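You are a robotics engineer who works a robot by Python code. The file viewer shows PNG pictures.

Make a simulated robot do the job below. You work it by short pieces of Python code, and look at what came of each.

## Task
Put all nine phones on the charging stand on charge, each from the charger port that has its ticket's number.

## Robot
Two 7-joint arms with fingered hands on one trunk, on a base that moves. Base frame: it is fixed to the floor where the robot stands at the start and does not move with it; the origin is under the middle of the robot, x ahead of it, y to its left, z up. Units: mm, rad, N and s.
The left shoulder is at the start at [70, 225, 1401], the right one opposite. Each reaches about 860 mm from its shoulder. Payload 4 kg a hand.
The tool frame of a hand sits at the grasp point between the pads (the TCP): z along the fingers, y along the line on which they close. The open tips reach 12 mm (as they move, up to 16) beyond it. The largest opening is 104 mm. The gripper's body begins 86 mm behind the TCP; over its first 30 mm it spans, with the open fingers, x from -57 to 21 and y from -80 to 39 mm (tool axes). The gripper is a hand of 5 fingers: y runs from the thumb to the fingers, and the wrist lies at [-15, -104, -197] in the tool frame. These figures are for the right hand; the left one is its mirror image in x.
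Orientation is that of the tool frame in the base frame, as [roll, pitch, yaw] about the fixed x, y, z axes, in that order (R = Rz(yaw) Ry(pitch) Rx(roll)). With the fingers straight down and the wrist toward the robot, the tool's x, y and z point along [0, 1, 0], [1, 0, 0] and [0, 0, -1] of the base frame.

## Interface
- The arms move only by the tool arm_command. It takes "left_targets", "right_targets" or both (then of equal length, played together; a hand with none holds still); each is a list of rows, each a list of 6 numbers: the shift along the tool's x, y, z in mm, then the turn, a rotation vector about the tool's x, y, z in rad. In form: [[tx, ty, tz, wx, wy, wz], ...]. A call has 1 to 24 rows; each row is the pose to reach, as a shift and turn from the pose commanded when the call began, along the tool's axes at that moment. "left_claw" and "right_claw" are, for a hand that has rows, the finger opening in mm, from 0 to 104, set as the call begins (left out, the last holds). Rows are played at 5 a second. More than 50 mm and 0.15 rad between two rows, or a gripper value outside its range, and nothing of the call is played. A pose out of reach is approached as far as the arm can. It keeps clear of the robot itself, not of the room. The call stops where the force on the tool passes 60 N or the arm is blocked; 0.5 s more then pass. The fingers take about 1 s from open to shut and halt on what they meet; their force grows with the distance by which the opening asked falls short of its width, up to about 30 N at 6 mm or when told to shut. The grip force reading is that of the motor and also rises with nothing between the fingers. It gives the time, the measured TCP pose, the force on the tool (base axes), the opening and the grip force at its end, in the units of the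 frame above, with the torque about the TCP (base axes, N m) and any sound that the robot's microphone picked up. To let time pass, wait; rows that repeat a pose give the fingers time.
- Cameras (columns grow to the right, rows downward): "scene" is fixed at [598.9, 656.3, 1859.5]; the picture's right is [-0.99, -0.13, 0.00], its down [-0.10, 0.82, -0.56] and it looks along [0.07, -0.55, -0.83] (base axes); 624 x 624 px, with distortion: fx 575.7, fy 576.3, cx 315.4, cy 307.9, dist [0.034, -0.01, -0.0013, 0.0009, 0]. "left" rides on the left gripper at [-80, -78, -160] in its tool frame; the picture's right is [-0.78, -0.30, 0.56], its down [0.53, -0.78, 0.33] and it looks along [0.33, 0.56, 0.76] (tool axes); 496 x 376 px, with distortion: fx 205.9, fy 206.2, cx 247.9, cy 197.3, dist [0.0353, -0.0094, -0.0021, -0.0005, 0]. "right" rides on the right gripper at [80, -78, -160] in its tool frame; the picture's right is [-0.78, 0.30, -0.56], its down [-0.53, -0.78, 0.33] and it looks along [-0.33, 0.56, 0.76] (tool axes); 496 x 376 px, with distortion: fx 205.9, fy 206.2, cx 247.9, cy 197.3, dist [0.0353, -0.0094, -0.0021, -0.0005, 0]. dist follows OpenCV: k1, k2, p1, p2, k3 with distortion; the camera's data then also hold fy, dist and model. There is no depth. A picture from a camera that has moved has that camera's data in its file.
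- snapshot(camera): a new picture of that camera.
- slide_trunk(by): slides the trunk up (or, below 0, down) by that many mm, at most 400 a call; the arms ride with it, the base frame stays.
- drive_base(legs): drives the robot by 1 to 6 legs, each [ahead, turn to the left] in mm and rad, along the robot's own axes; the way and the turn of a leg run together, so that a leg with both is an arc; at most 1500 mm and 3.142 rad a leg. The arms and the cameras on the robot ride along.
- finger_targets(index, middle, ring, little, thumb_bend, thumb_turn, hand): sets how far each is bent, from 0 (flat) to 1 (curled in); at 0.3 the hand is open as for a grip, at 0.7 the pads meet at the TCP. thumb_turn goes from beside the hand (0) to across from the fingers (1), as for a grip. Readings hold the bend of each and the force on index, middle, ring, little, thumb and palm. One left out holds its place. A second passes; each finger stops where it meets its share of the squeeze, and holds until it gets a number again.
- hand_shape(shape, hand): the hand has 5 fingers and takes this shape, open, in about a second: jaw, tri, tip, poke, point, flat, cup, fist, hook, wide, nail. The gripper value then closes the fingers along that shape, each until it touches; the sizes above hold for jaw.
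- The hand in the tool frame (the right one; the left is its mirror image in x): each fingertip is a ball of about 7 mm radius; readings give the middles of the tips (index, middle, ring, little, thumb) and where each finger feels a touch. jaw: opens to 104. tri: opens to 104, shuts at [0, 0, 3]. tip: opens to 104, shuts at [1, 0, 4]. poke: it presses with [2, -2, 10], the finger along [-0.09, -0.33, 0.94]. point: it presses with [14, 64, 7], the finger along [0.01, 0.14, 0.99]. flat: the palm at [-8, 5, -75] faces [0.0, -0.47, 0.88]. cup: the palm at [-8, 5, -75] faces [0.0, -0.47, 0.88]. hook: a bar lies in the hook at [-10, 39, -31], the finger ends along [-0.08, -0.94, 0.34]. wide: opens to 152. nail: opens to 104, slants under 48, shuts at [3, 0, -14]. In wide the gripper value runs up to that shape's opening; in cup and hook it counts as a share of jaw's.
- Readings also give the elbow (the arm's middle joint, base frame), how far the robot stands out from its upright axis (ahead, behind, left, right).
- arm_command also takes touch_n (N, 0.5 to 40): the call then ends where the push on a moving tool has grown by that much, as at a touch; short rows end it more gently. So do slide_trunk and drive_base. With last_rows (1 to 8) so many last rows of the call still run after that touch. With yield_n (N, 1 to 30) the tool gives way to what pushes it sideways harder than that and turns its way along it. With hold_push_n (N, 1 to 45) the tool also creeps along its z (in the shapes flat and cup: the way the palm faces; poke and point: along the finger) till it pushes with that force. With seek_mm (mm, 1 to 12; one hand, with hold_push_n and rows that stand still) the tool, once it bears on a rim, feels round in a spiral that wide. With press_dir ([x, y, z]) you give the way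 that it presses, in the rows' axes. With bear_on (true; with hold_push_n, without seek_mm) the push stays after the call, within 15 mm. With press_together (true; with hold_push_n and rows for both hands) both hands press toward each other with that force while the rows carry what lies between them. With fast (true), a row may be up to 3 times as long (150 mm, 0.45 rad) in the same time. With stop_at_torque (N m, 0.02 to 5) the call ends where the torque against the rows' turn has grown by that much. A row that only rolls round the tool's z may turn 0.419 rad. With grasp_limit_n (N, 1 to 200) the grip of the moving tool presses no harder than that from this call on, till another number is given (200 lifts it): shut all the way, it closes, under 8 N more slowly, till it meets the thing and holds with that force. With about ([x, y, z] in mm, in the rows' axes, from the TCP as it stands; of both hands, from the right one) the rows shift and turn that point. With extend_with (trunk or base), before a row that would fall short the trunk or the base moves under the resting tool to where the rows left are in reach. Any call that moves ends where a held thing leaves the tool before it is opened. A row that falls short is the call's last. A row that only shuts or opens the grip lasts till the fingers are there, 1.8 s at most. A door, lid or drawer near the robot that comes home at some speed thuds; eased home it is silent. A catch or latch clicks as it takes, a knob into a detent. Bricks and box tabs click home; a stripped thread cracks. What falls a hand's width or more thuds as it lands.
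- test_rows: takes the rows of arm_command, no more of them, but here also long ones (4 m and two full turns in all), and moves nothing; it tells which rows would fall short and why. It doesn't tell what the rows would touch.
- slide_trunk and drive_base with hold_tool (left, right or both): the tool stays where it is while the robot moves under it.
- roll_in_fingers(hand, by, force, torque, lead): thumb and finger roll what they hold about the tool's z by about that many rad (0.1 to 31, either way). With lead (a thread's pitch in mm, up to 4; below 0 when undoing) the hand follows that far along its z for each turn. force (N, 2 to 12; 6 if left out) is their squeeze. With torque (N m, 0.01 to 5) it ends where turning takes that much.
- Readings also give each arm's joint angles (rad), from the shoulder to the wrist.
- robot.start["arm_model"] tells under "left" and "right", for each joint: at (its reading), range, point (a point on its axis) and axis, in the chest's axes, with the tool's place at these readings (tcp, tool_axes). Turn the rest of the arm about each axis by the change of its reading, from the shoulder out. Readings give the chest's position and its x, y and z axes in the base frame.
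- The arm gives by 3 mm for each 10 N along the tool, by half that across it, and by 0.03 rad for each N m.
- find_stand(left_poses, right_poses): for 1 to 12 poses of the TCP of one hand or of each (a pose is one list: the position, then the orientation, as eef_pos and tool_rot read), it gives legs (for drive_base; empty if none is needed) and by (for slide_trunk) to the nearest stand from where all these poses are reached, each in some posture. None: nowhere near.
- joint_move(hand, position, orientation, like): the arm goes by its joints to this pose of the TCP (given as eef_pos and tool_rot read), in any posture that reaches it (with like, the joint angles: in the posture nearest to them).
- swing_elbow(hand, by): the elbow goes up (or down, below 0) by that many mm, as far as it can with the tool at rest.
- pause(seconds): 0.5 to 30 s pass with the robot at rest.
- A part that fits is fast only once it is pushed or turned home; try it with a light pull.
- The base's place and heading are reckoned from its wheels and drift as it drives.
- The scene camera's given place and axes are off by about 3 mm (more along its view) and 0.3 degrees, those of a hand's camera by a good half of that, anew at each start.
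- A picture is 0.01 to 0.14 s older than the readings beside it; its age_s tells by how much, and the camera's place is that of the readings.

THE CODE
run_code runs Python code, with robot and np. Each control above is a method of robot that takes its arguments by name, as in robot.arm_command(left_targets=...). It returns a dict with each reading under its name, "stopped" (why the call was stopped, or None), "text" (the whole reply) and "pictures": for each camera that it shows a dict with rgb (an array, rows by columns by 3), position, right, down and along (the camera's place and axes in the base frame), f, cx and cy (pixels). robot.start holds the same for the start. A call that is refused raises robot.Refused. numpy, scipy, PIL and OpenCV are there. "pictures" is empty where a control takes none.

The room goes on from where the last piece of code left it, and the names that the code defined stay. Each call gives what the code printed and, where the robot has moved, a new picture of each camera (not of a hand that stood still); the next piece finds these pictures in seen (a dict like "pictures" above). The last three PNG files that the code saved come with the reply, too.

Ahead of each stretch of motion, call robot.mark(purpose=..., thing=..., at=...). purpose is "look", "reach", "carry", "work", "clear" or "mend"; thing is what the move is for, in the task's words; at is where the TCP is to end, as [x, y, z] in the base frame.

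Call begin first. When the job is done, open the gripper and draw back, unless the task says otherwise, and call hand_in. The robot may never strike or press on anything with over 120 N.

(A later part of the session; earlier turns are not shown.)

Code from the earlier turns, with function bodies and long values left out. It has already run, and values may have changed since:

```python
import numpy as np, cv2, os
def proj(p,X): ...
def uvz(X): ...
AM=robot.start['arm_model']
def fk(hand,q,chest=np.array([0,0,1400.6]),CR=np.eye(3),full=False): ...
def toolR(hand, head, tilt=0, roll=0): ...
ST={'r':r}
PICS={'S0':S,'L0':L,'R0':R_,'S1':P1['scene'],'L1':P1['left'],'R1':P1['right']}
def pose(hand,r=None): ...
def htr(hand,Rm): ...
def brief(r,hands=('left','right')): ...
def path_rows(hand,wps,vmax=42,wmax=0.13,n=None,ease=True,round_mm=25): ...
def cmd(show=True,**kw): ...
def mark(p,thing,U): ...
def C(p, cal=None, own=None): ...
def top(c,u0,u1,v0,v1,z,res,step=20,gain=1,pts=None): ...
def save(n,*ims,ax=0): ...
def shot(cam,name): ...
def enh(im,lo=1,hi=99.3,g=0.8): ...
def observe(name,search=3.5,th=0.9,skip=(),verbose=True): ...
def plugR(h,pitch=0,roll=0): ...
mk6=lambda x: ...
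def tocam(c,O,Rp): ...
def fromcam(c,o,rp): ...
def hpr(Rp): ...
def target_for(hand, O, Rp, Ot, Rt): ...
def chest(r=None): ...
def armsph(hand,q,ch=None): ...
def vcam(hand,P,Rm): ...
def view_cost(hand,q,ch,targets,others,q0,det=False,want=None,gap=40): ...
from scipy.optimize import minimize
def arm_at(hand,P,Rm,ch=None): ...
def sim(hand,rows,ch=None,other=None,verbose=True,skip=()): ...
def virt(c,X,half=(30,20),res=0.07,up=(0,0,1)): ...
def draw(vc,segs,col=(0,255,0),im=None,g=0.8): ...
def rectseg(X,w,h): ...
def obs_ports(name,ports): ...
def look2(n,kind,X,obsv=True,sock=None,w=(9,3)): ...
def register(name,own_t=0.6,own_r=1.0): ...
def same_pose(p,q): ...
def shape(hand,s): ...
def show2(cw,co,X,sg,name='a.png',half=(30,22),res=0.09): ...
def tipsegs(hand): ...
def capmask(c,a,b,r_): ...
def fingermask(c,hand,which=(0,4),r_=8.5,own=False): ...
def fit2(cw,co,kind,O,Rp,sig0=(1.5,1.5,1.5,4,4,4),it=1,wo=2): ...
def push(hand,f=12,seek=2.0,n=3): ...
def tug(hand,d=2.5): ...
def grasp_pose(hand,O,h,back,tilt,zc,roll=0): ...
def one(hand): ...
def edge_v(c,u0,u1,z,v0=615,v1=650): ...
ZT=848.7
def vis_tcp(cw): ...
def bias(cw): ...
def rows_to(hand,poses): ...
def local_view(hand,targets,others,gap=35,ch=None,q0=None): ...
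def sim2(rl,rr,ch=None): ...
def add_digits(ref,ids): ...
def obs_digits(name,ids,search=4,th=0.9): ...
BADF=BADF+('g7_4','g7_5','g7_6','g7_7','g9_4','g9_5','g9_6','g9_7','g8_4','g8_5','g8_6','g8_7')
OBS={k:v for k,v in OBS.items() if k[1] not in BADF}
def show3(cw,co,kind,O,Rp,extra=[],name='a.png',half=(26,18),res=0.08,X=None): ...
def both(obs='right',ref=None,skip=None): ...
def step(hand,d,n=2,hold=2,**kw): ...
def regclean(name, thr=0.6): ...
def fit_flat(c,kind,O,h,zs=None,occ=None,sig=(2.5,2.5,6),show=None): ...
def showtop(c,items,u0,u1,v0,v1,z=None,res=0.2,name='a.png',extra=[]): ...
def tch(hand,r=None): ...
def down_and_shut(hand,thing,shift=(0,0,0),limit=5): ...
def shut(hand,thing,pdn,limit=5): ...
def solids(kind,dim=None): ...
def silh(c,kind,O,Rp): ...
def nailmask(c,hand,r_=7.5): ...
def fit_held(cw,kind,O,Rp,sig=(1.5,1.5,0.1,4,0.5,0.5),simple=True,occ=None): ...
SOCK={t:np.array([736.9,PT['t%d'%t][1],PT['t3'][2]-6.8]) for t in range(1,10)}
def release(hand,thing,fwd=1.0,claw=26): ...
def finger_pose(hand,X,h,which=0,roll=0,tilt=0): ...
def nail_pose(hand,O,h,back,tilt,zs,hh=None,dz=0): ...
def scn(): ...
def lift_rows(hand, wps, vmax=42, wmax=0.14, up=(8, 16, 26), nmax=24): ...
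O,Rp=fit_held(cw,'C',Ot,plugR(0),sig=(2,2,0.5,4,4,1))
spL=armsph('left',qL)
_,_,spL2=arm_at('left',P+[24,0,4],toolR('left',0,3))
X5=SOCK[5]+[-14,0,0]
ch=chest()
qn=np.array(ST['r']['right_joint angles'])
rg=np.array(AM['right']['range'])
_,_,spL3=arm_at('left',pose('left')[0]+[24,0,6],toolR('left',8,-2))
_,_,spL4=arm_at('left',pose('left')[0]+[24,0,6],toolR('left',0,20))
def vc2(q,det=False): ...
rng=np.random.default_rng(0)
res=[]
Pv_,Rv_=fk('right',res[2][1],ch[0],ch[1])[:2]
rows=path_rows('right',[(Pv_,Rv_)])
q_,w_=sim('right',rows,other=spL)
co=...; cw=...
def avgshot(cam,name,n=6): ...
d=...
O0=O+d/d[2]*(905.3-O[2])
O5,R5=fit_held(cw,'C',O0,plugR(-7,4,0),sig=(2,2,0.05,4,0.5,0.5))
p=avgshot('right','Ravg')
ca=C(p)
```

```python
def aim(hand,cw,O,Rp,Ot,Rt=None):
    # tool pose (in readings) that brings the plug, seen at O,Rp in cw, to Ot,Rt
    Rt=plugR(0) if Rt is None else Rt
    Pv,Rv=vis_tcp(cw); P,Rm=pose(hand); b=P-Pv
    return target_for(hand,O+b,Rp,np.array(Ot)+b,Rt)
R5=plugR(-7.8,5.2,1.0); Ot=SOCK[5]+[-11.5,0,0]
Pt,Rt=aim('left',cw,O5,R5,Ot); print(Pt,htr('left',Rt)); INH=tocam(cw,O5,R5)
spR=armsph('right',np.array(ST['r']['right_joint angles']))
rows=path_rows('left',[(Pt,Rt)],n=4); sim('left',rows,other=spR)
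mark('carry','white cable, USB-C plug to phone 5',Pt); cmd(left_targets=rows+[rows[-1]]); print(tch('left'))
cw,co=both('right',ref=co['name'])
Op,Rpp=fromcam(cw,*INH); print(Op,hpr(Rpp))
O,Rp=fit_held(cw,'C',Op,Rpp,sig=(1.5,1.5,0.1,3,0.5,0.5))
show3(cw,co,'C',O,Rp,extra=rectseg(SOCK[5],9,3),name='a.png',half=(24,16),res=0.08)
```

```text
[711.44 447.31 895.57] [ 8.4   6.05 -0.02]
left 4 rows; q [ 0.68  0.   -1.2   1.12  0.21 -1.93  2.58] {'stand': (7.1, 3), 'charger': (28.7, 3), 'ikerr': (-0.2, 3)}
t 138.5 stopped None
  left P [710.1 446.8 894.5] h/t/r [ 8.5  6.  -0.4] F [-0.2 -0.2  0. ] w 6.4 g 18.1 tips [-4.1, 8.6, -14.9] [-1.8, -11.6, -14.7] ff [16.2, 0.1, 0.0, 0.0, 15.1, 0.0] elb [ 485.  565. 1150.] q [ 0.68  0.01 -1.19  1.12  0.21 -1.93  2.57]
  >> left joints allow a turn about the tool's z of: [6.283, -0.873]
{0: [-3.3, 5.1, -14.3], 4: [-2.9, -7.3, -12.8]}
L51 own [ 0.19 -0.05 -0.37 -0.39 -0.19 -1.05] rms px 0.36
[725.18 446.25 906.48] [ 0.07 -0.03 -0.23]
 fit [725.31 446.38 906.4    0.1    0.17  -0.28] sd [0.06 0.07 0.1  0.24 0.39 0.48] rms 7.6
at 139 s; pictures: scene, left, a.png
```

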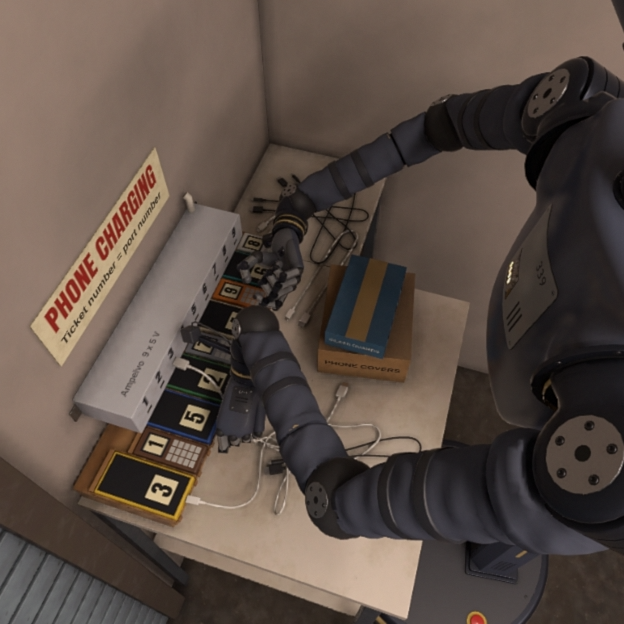

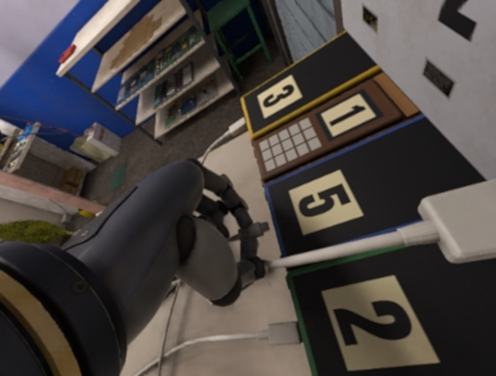

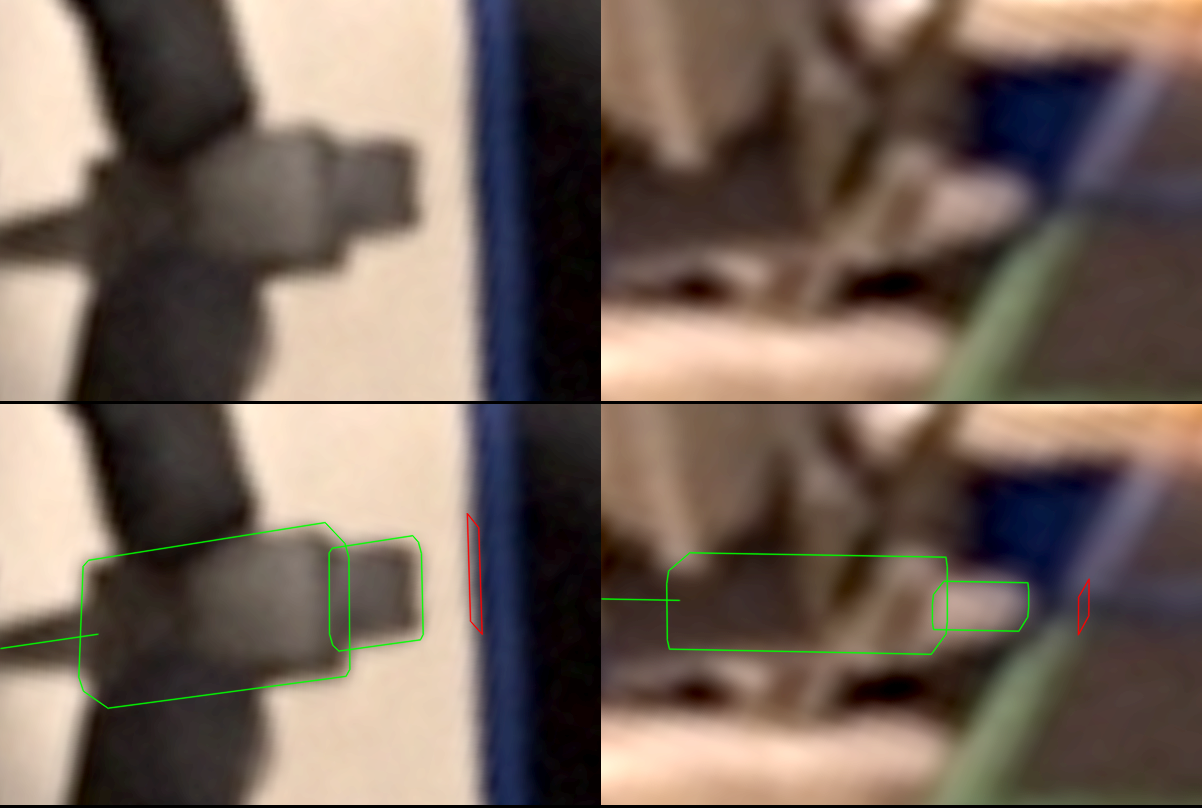

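```python
def ease_in(hand,thing,d,tn=2.5,n=5):
    P,Rm=pose(hand); d=np.array(d,float); mark('work',thing,P+d)
    w=[(P+[min(2.5,d[0]),d[1],d[2]],Rm),(P+d,Rm)]
    rows=rows_to(hand,[(P+[d[0]*(i+1)/n,d[1]*min(1,(i+1)/2),d[2]*min(1,(i+1)/2)],Rm) for i in range(n)])
    r=cmd(show=False,**{hand+'_targets':rows+[rows[-1]]},touch_n=tn)
    heard=[l for l in r['text'].split('\n') if 'heard' in l]
    print(' moved',(pose(hand)[0]-P).round(1),'F',uvz(r[hand+'_force']).round(1),'w',r[hand+'_width'],r['stopped'],heard,tch(hand)); return r
r=ease_in('left','plug the white cable into phone 5',[9,0.4,0.05])
cw,co=both('right',ref=co['name']); Op,Rpp=fromcam(cw,*INH); print(Op,hpr(Rpp))
show3(cw,co,'C',Op,Rpp,extra=rectseg(SOCK[5],9,3),name='a.png',half=(24,16),res=0.08)
```

```text
moved [7.8 1.1 1.3] F [-1.3  0.2  0.2] w 6.4 stopped in row 6 (left hand): the force on the tool changed by as much as was asked; the commanded pose now lies on the row's line, as far along as the tool got [] {0: [-4.7, 4.9, -13.5], 4: [-2.6, -6.7, -13.9]}
L52 own [-0.03  0.53  0.07  0.01  0.29 -0.03] rms px 0.52
[731.63 446.8  906.53] [-0.11  0.17 -0.2 ]
at 140 s; pictures: scene, left, a.png
```

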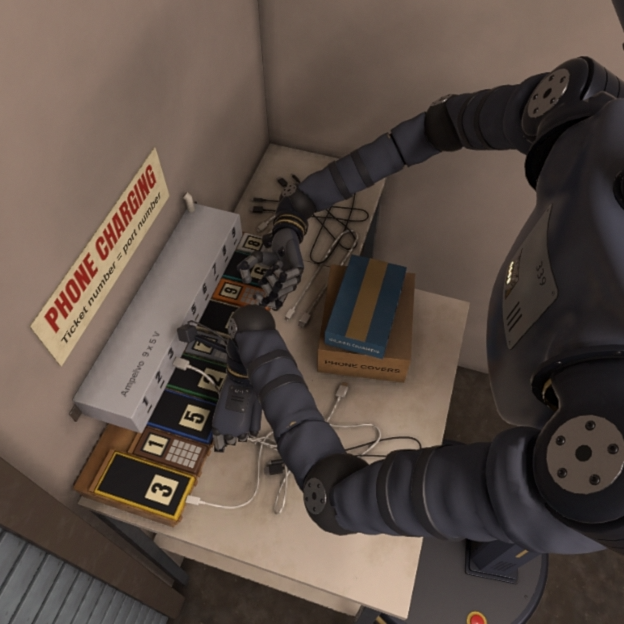

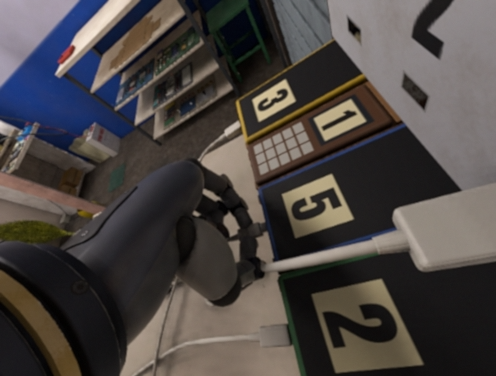

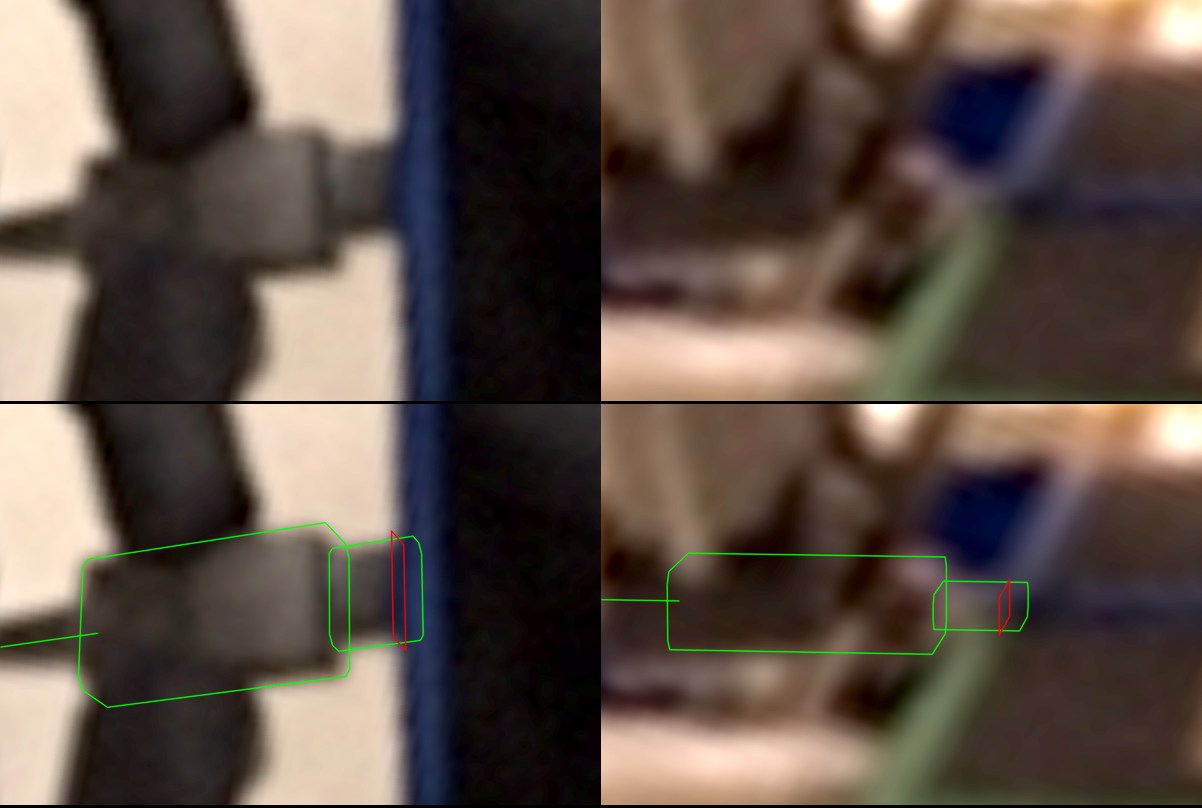

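```python
mark('work','press the white cable home in phone 5',pose('left')[0]+[6,0,0])
r,F,heard=step('left',[5,0,0],n=3,hold=2)
cw,co=both('right',ref=co['name']); Op,Rpp=fromcam(cw,*INH); print(Op,hpr(Rpp))
show3(cw,co,'C',Op,Rpp,extra=rectseg(SOCK[5],9,3),name='a.png',half=(24,16),res=0.08)
```

```text
P [718.4 447.5 894.7] F [-7.   1.1 -0. ] w 6.4 ff 16.5 touch [-4.6, 5.6, -13.2] [-2.0, -7.0, -14.9] [] None
L53 own [ 0.42 -0.58 -0.37  0.61  0.23 -0.32] rms px 0.51
[733.88 447.67 906.21] [-0.01  0.13 -0.17]
at 142 s; pictures: scene, a.png
```

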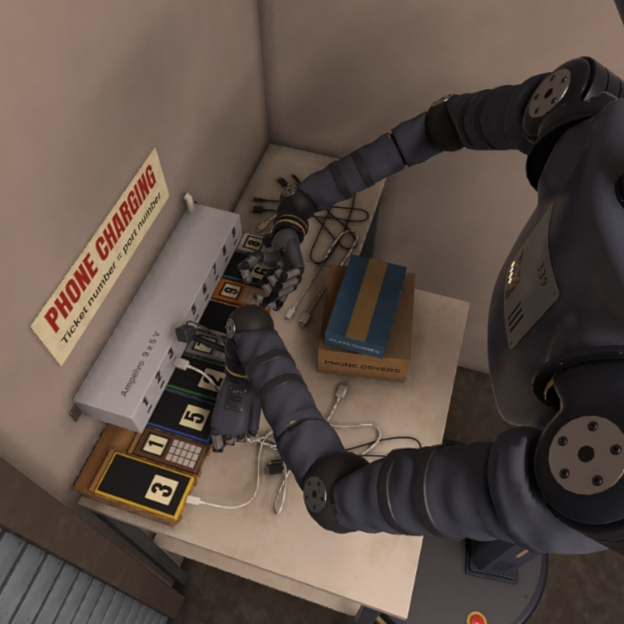

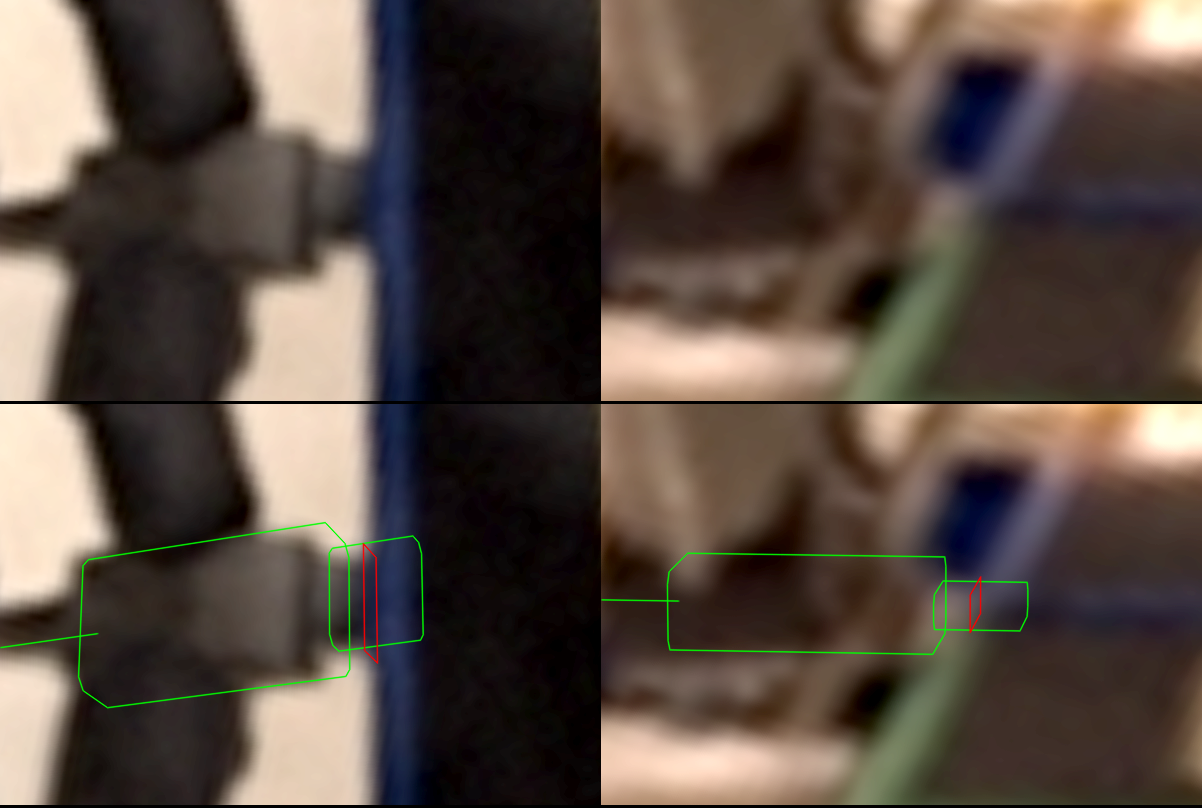

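```python
r,F,heard=step('left',[3.5,-0.3,0],n=2,hold=2)
if not heard and F[0]>-12.5: r,F,heard=step('left',[2.5,0,0],n=2,hold=2)
cw,co=both('right',ref=co['name']); Op,Rpp=fromcam(cw,*INH); print(Op,hpr(Rpp))
show3(cw,co,'C',Op,Rpp,extra=rectseg(SOCK[5],9,3),name='a.png',half=(24,16),res=0.08)
```

```text
P [721.6 448.5 893.8] F [-9.2  1.5  0.6] w 6.3 ff 16.6 touch [-4.1, 5.0, -13.7] [-0.2, -7.1, -14.9] [] None
 P [723.6 448.2 893.2] F [-11.3   2.8   1.4] w 6.3 ff 16.6 touch [-2.6, 5.1, -13.8] [-1.0, -5.6, -15.5] [] None
L54 own [-0.05 -0.45 -0.68 -1.18  0.19 -0.75] rms px 0.47
[737.71 447.91 906.1 ] [ 0.13  0.13 -0.12]
at 144 s; pictures: scene, left, a.png
```

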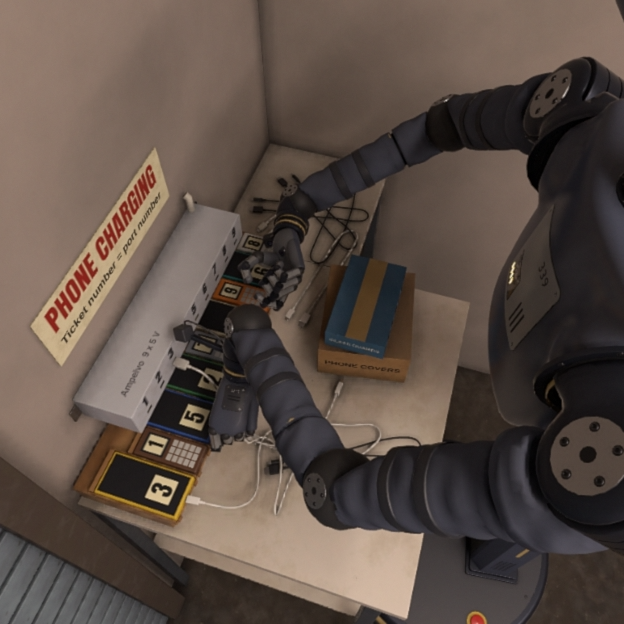

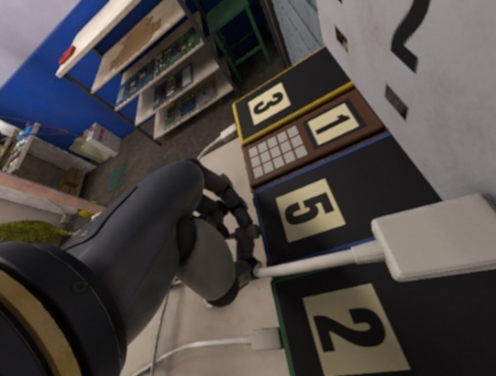

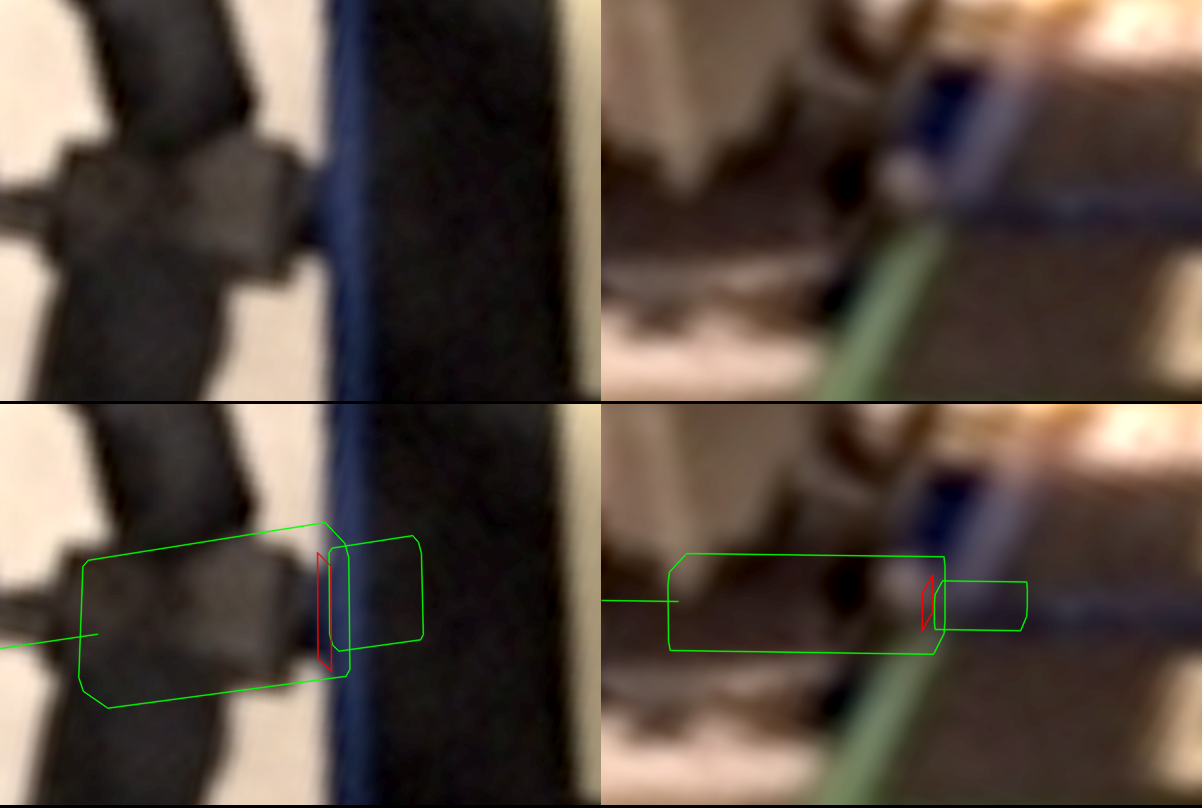

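```python
brief(ST['r'],['left']); print(ST['r'].get('left_torque'))
cw=regclean(cw['name'])
occ=np.zeros(cw['rgb'].shape[:2],np.uint8); poly=proj(cw,np.array([[736.6,400,913],[736.6,490,913],[780,490,913],[780,400,913]])); cv2.fillPoly(occ,[np.round(poly).astype(np.int32)],1)
O,Rp=fit_held(cw,'C',np.array([733,446.8,906.4]),plugR(-6,0,0),sig=(1.5,1.5,0.3,6,2,1),occ=occ>0)
show3(cw,None,'C',O,Rp,extra=rectseg(SOCK[5],9,3),name='a.png',half=(24,16),res=0.08)
showtop(cw,[('C',O,Rp)],690,770,380,480,z=908,res=0.17,name='b.png',extra=rectseg(SOCK[5],9,3))
```

```text
t 143.5 stopped None
  left P [723.6 448.2 893.2] h/t/r [ 8.5  6.1 -0.2] F [-10.8   2.7   1.5] w 6.3 g 18.5 tips [-3.6, 9.4, -14.0] [0.4, -11.5, -15.2] ff [16.6, 0.1, 0.1, 0.0, 16.5, 0.1] elb [ 492.  556. 1152.] q [ 0.7  -0.02 -1.18  1.04  0.21 -1.89  2.55]
  >> left joints allow a turn about the tool's z of: [6.283, -0.873]
None
L54 own [ 0.12 -0.33 -0.49 -0.4   0.06 -0.76] rms px 0.31
L54 own [ 0.21 -0.27 -0.47 -0.13 -0.11 -0.68] rms px 0.26
 fit [748.89 429.54 952.16  64.8  -55.25  13.94] sd [0.43 0.34 0.78 0.98 0.38 1.76] rms 22.8
at 144 s; pictures: a.png, b.png
```

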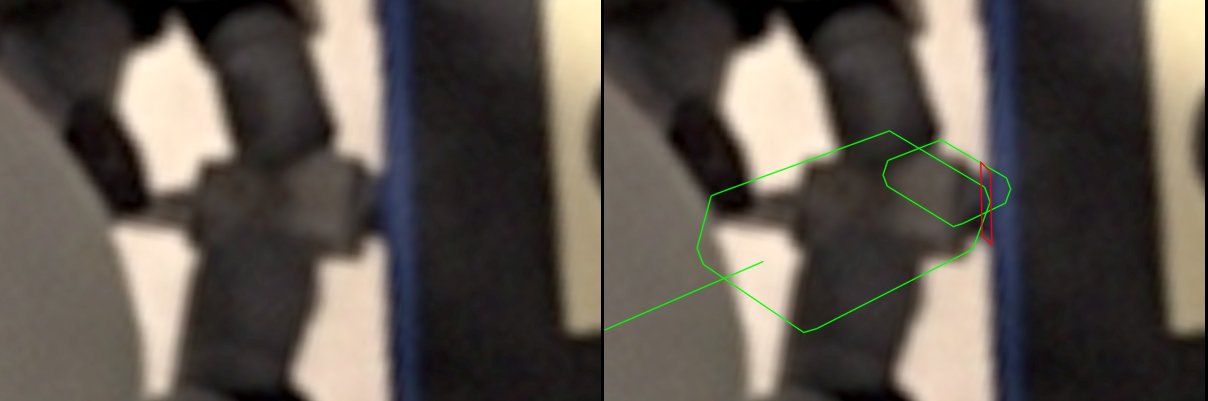

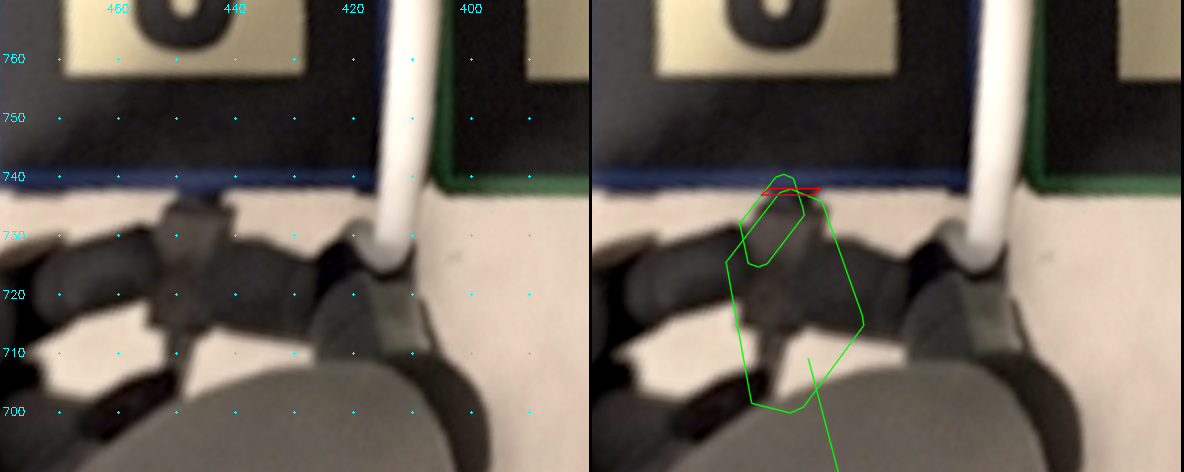

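```python
r,F,heard=step('left',[1.5,-2.5,0.3],n=2,hold=2)
cw=one('left'); cw=regclean(cw['name'])
showtop(cw,[],690,770,380,480,z=908,res=0.17,name='b.png',extra=rectseg(SOCK[5],9,3))
```

```text
P [725.2 446.7 894.7] F [-9.5  3.6  0.1] w 6.2 ff 17.0 touch [-3.0, 4.8, -13.9] [-1.6, -6.2, -14.9] ['heard: snap'] None
L55 own [ 0.36 -1.04  0.77 -1.43  0.28 -0.95] rms px 0.51
L55 own [ 0.65 -0.83  1.01 -0.25 -0.01 -0.86] rms px 0.28
L55 own [ 0.69 -0.83  1.04 -0.16  0.05 -0.67] rms px 0.26
L55 own [ 0.73 -0.81  1.07 -0.02  0.11 -0.51] rms px 0.23
at 145 s; pictures: scene, b.png
```

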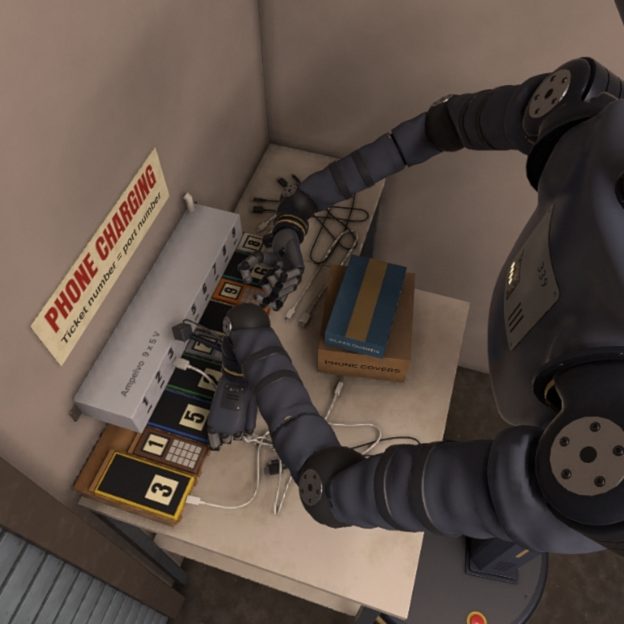

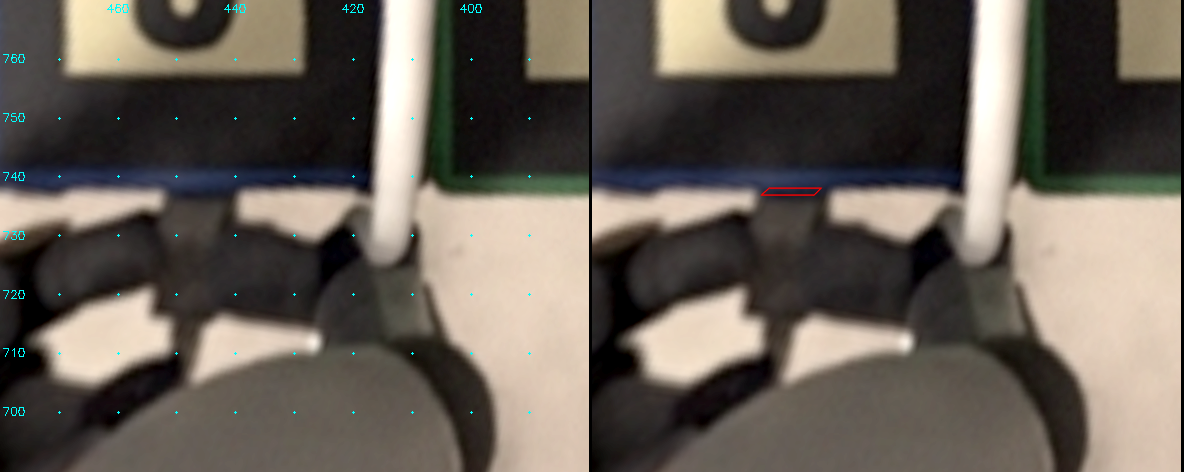

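```python
mark('work','pull-check the plug in phone 5',pose('left')[0]+[-7,0,0])
r,F,heard=step('left',[-7.8,1.0,0],n=4,hold=2)
cw=one('left')
showtop(cw,[],690,770,380,480,z=908,res=0.17,name='b.png',extra=rectseg(SOCK[5],9,3))
```

```text
P [722.8 446.6 893.1] F [ 0.8  1.9 -0.3] w 5.8 ff 17.1 touch [-4.1, 5.2, -14.7] [-3.4, -7.2, -14.6] [] None
L56 own [ 0.37  0.05 -1.22 -1.77  0.14 -1.18] rms px 0.35
at 146 s; pictures: scene, left, b.png
```

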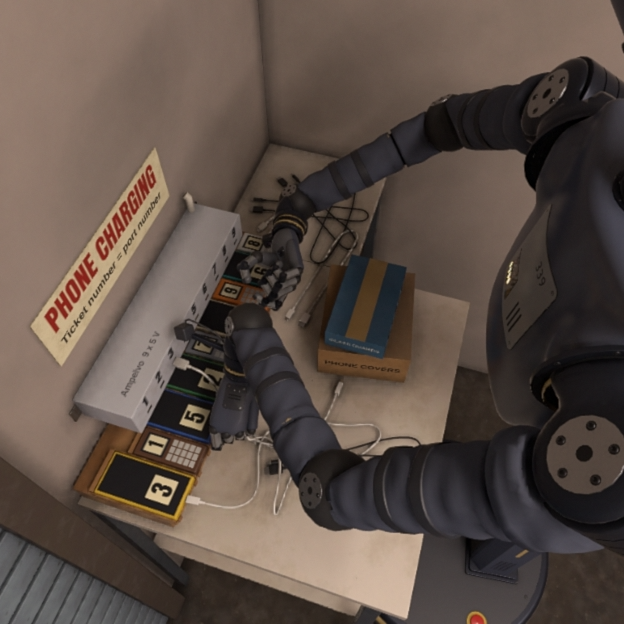

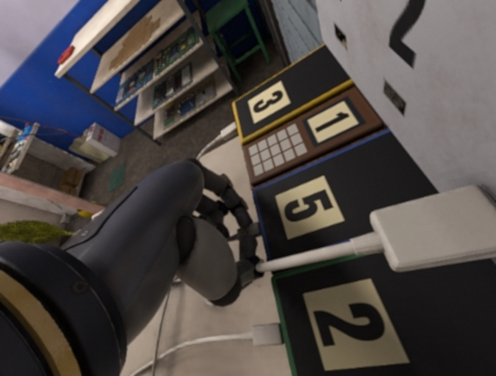

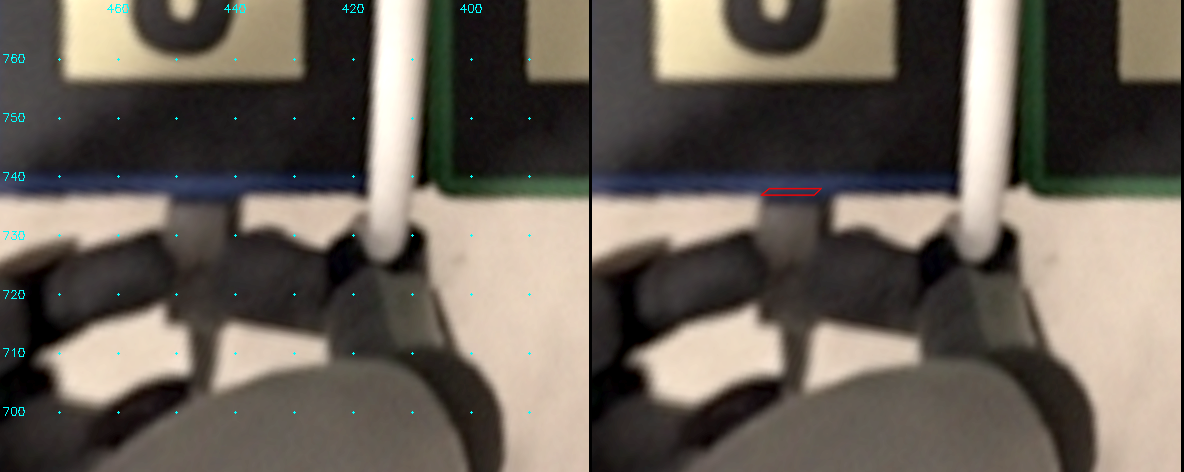

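```python
r,F,heard=step('left',[-1.6,0.8,0],n=1,hold=2)
if F[0]>1.8:
    release('left','white cable in phone 5',fwd=1.2,claw=28)
    print(pose('left')[0],ST['r']['left_width'],tch('left'))
cw=one('left'); cs=scn()
showtop(cw,[],690,770,380,480,z=908,res=0.17,name='b.png',extra=rectseg(SOCK[5],9,3))
save('c.png',enh(top(cs,380,760,250,600,ZT+5,0.4)))
```

```text
P [721.  445.3 894.9] F [ 2.7  0.9 -0.7] w 5.8 ff 16.5 touch [-4.1, 5.4, -14.0] [-2.5, -6.5, -14.5] [] None
[720.88 445.84 895.4 ] 22.2 None
L57 own [ 0.77  0.26 -0.38 -1.61  0.14 -0.85] rms px 0.28
at 148 s; pictures: scene, left, b.png, c.png
```

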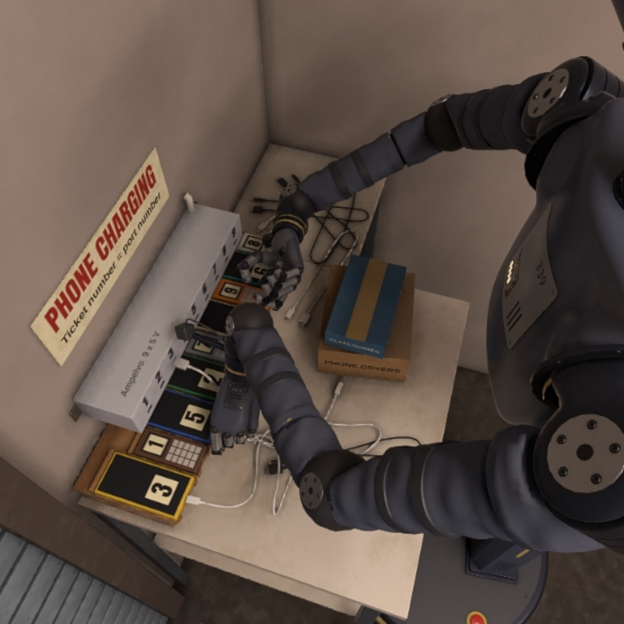

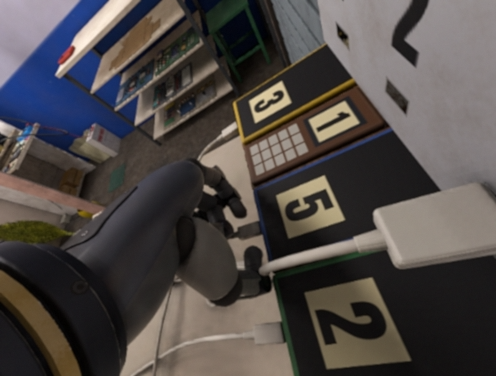

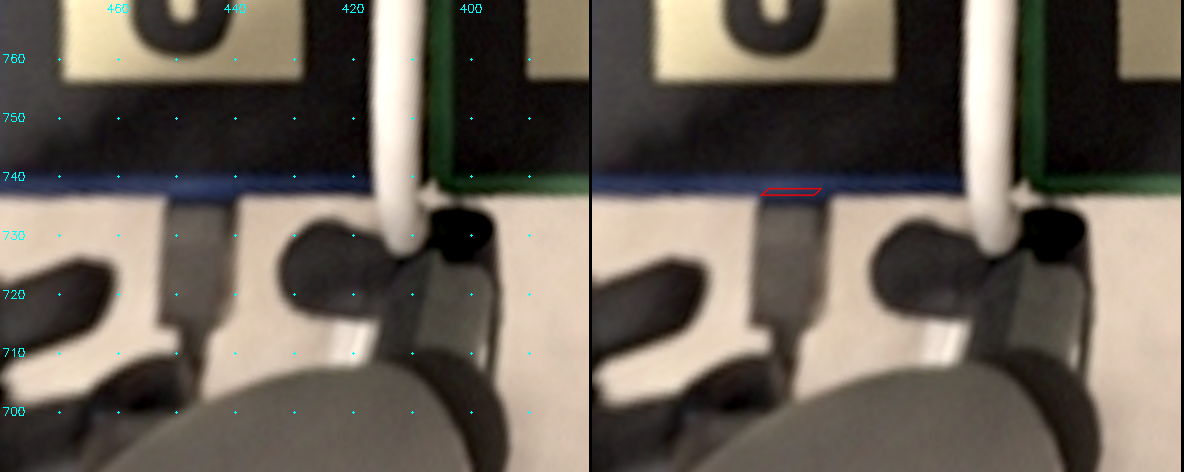

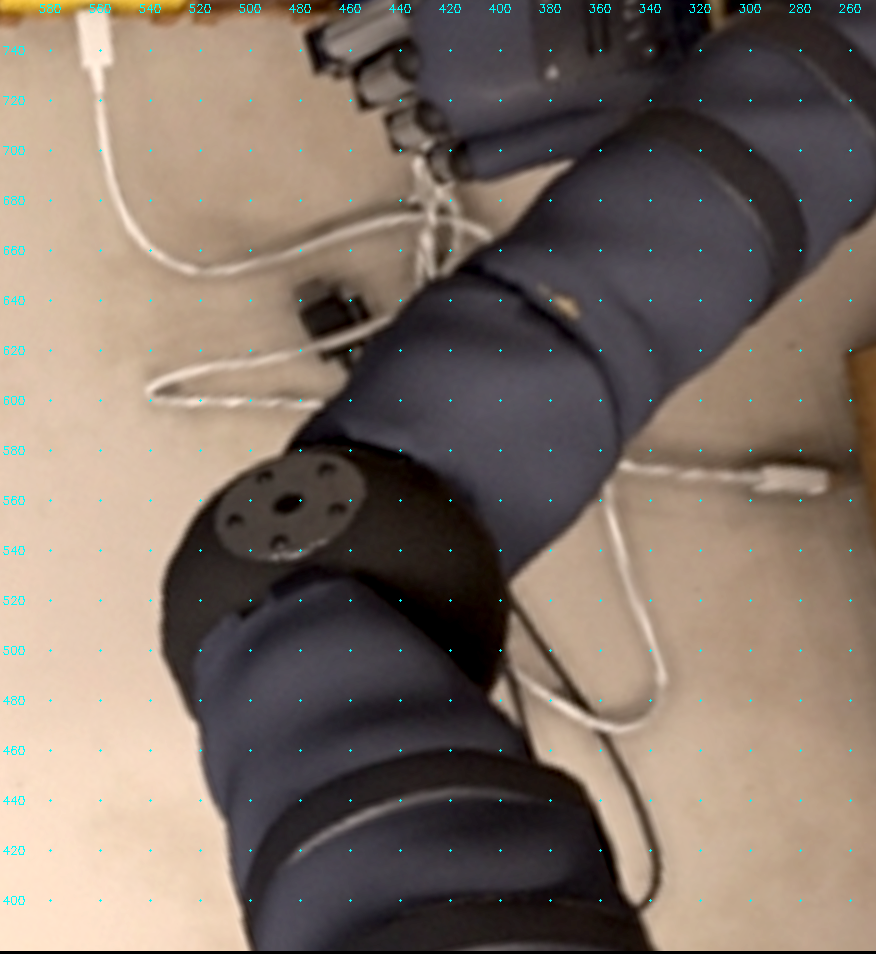

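```python
P,Rm=pose('left'); Ph=np.array([618,468,935.]); Rh=toolR('left',15,2)
wps=[(P+[-8,0,22],Rm),(P+[-45,8,50],Rm),(Ph,Rh)]
rows=path_rows('left',wps); sim('left',rows,other=spR)
mark('reach','black cable, barrel plug for phone 1',Ph); cmd(left_targets=rows)
cw=one('left'); cs=scn()
save('a.png',cv2.resize(cw['rgb'],None,fx=2,fy=2,interpolation=cv2.INTER_CUBIC))
showtop(cw,[],560,740,380,560,res=0.3,name='b.png')
save('c.png',enh(top(cs,380,760,250,600,ZT+5,0.4)))
```

```text
left 5 rows; q [ 0.88  0.25 -1.56  1.52  0.81 -2.01  3.  ] {'stand': (12.6, 0), 'charger': (39.6, 0), 'ikerr': (-18.1, 4)}
t 149.3 stopped None
  left P [647.6 461.3 939.4] h/t/r [11.7  4.  -0. ] F [-0.5 -1.   0.5] w 29.1 g 0.2 tips [-1.5, 21.9, -13.9] [-1.4, -21.2, -14.8] ff [0.1, 0.1, 0.1, 0.0, 0.0, 0.0] elb [ 527.  636. 1207.] q [ 0.93  0.2  -1.6   1.5   0.8  -2.01  3.01]
  >> left hand out of reach, approached as far as the arm can: row 4 (row 4: joint 6, 7 at its end (1 is at the shoulder); short by 18.0 mm and 0.035 rad) | left joints allow a turn about the tool's z of: [6.283, 0.0]
L59 own [ 0.03 -0.27  0.33 -0.49  1.16  1.18] rms px 0.26
at 149 s; pictures: scene, left, a.png, b.png, c.png
```

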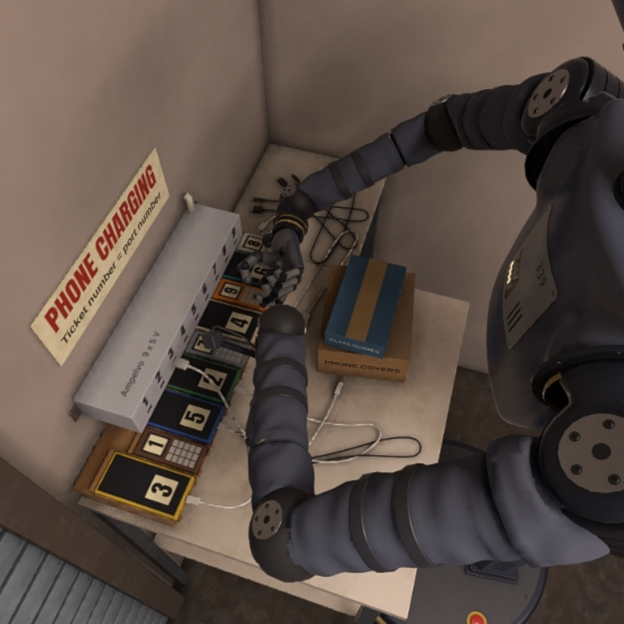

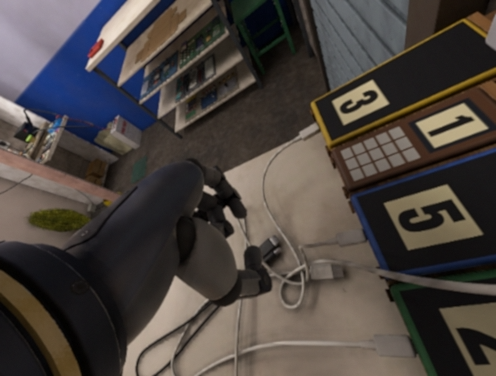

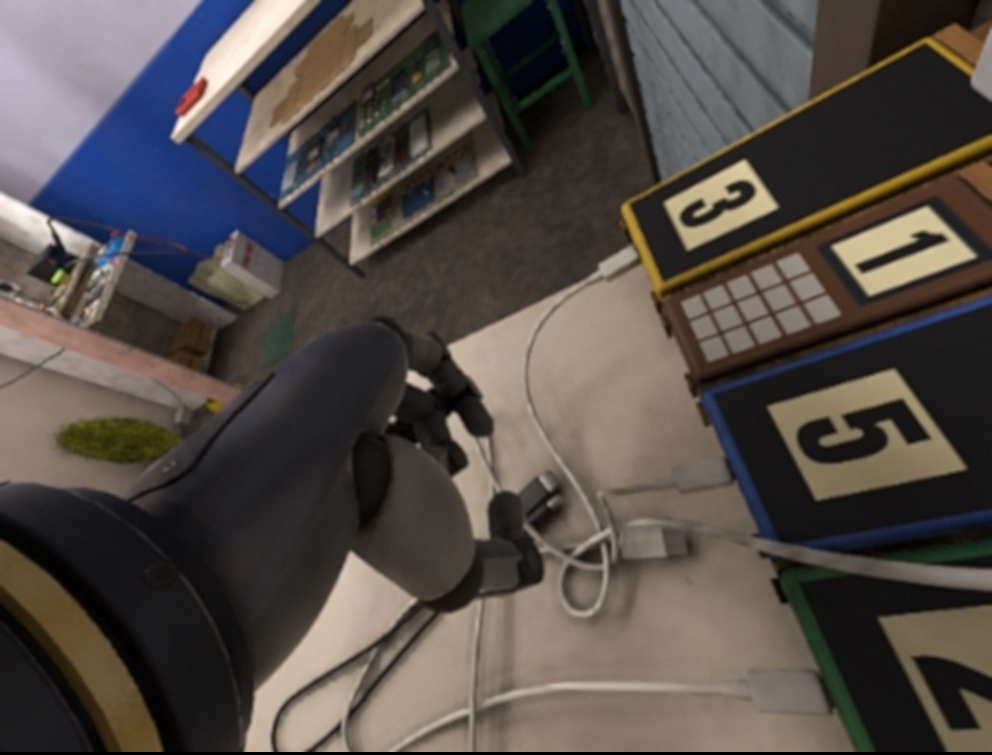

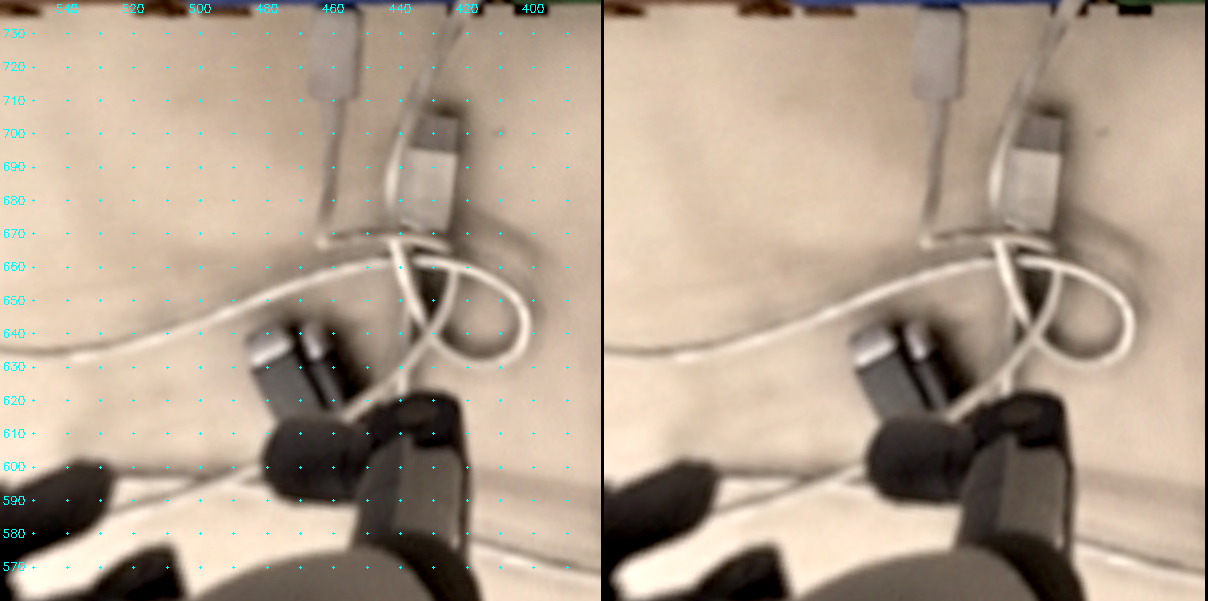

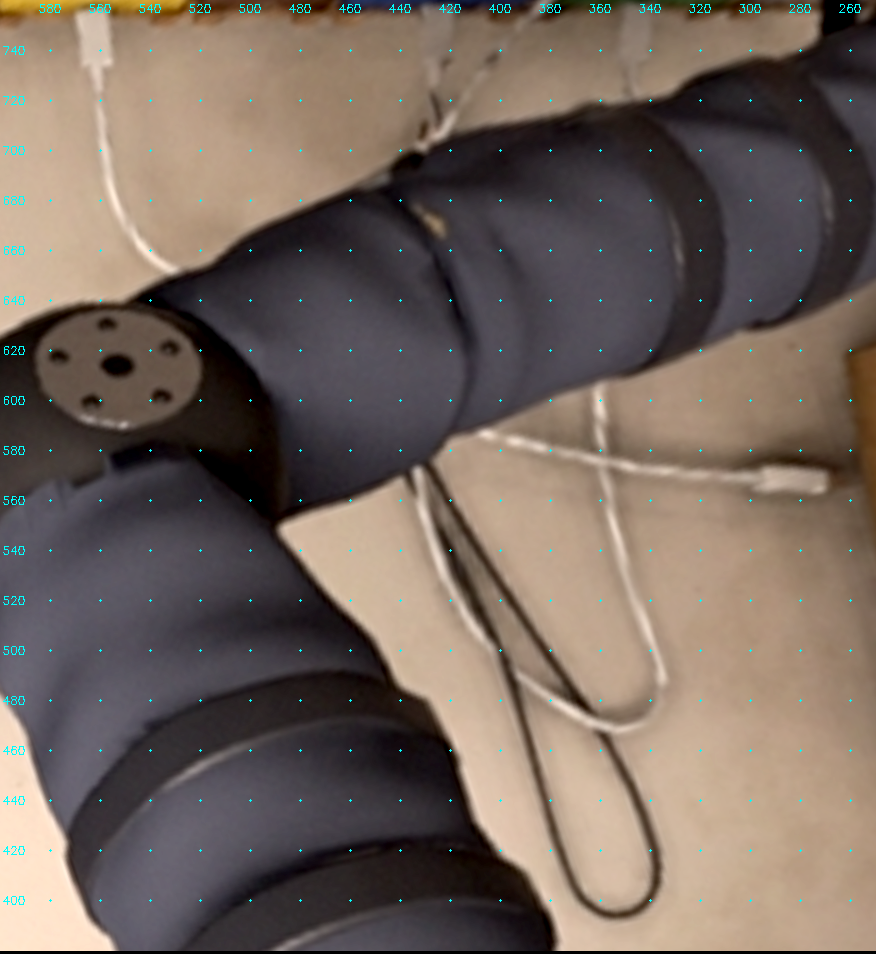

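```python
p=avgshot('right','Ravg2',4); p['own']=PICS['R50']['own']; ca=C(p)
X=np.array([640,460,870.]); v=virt(ca,X,(120,70),0.2)
grid=[]
for u in range(560,741,20): grid.append((np.array([u,460,ZT]),np.array([u,460,ZT+4.])))
for z in (ZT+10,ZT+20,ZT+30,ZT+40): grid.append((np.array([560,460,z]),np.array([565,460,z])))
save('a.png',draw(v,grid,(255,0,0)))
p=avgshot('left','Lavg2',4); p['own']=PICS[cw['name']]['own']; cl=C(p)
showtop(cl,[],580,700,410,520,res=0.18,name='b.png'); print(cl['position'],ca['position'])
```

```text
[ 730.14  400.98 1103.38] [769.78  80.12 968.49]
at 149 s; pictures: a.png, b.png
```

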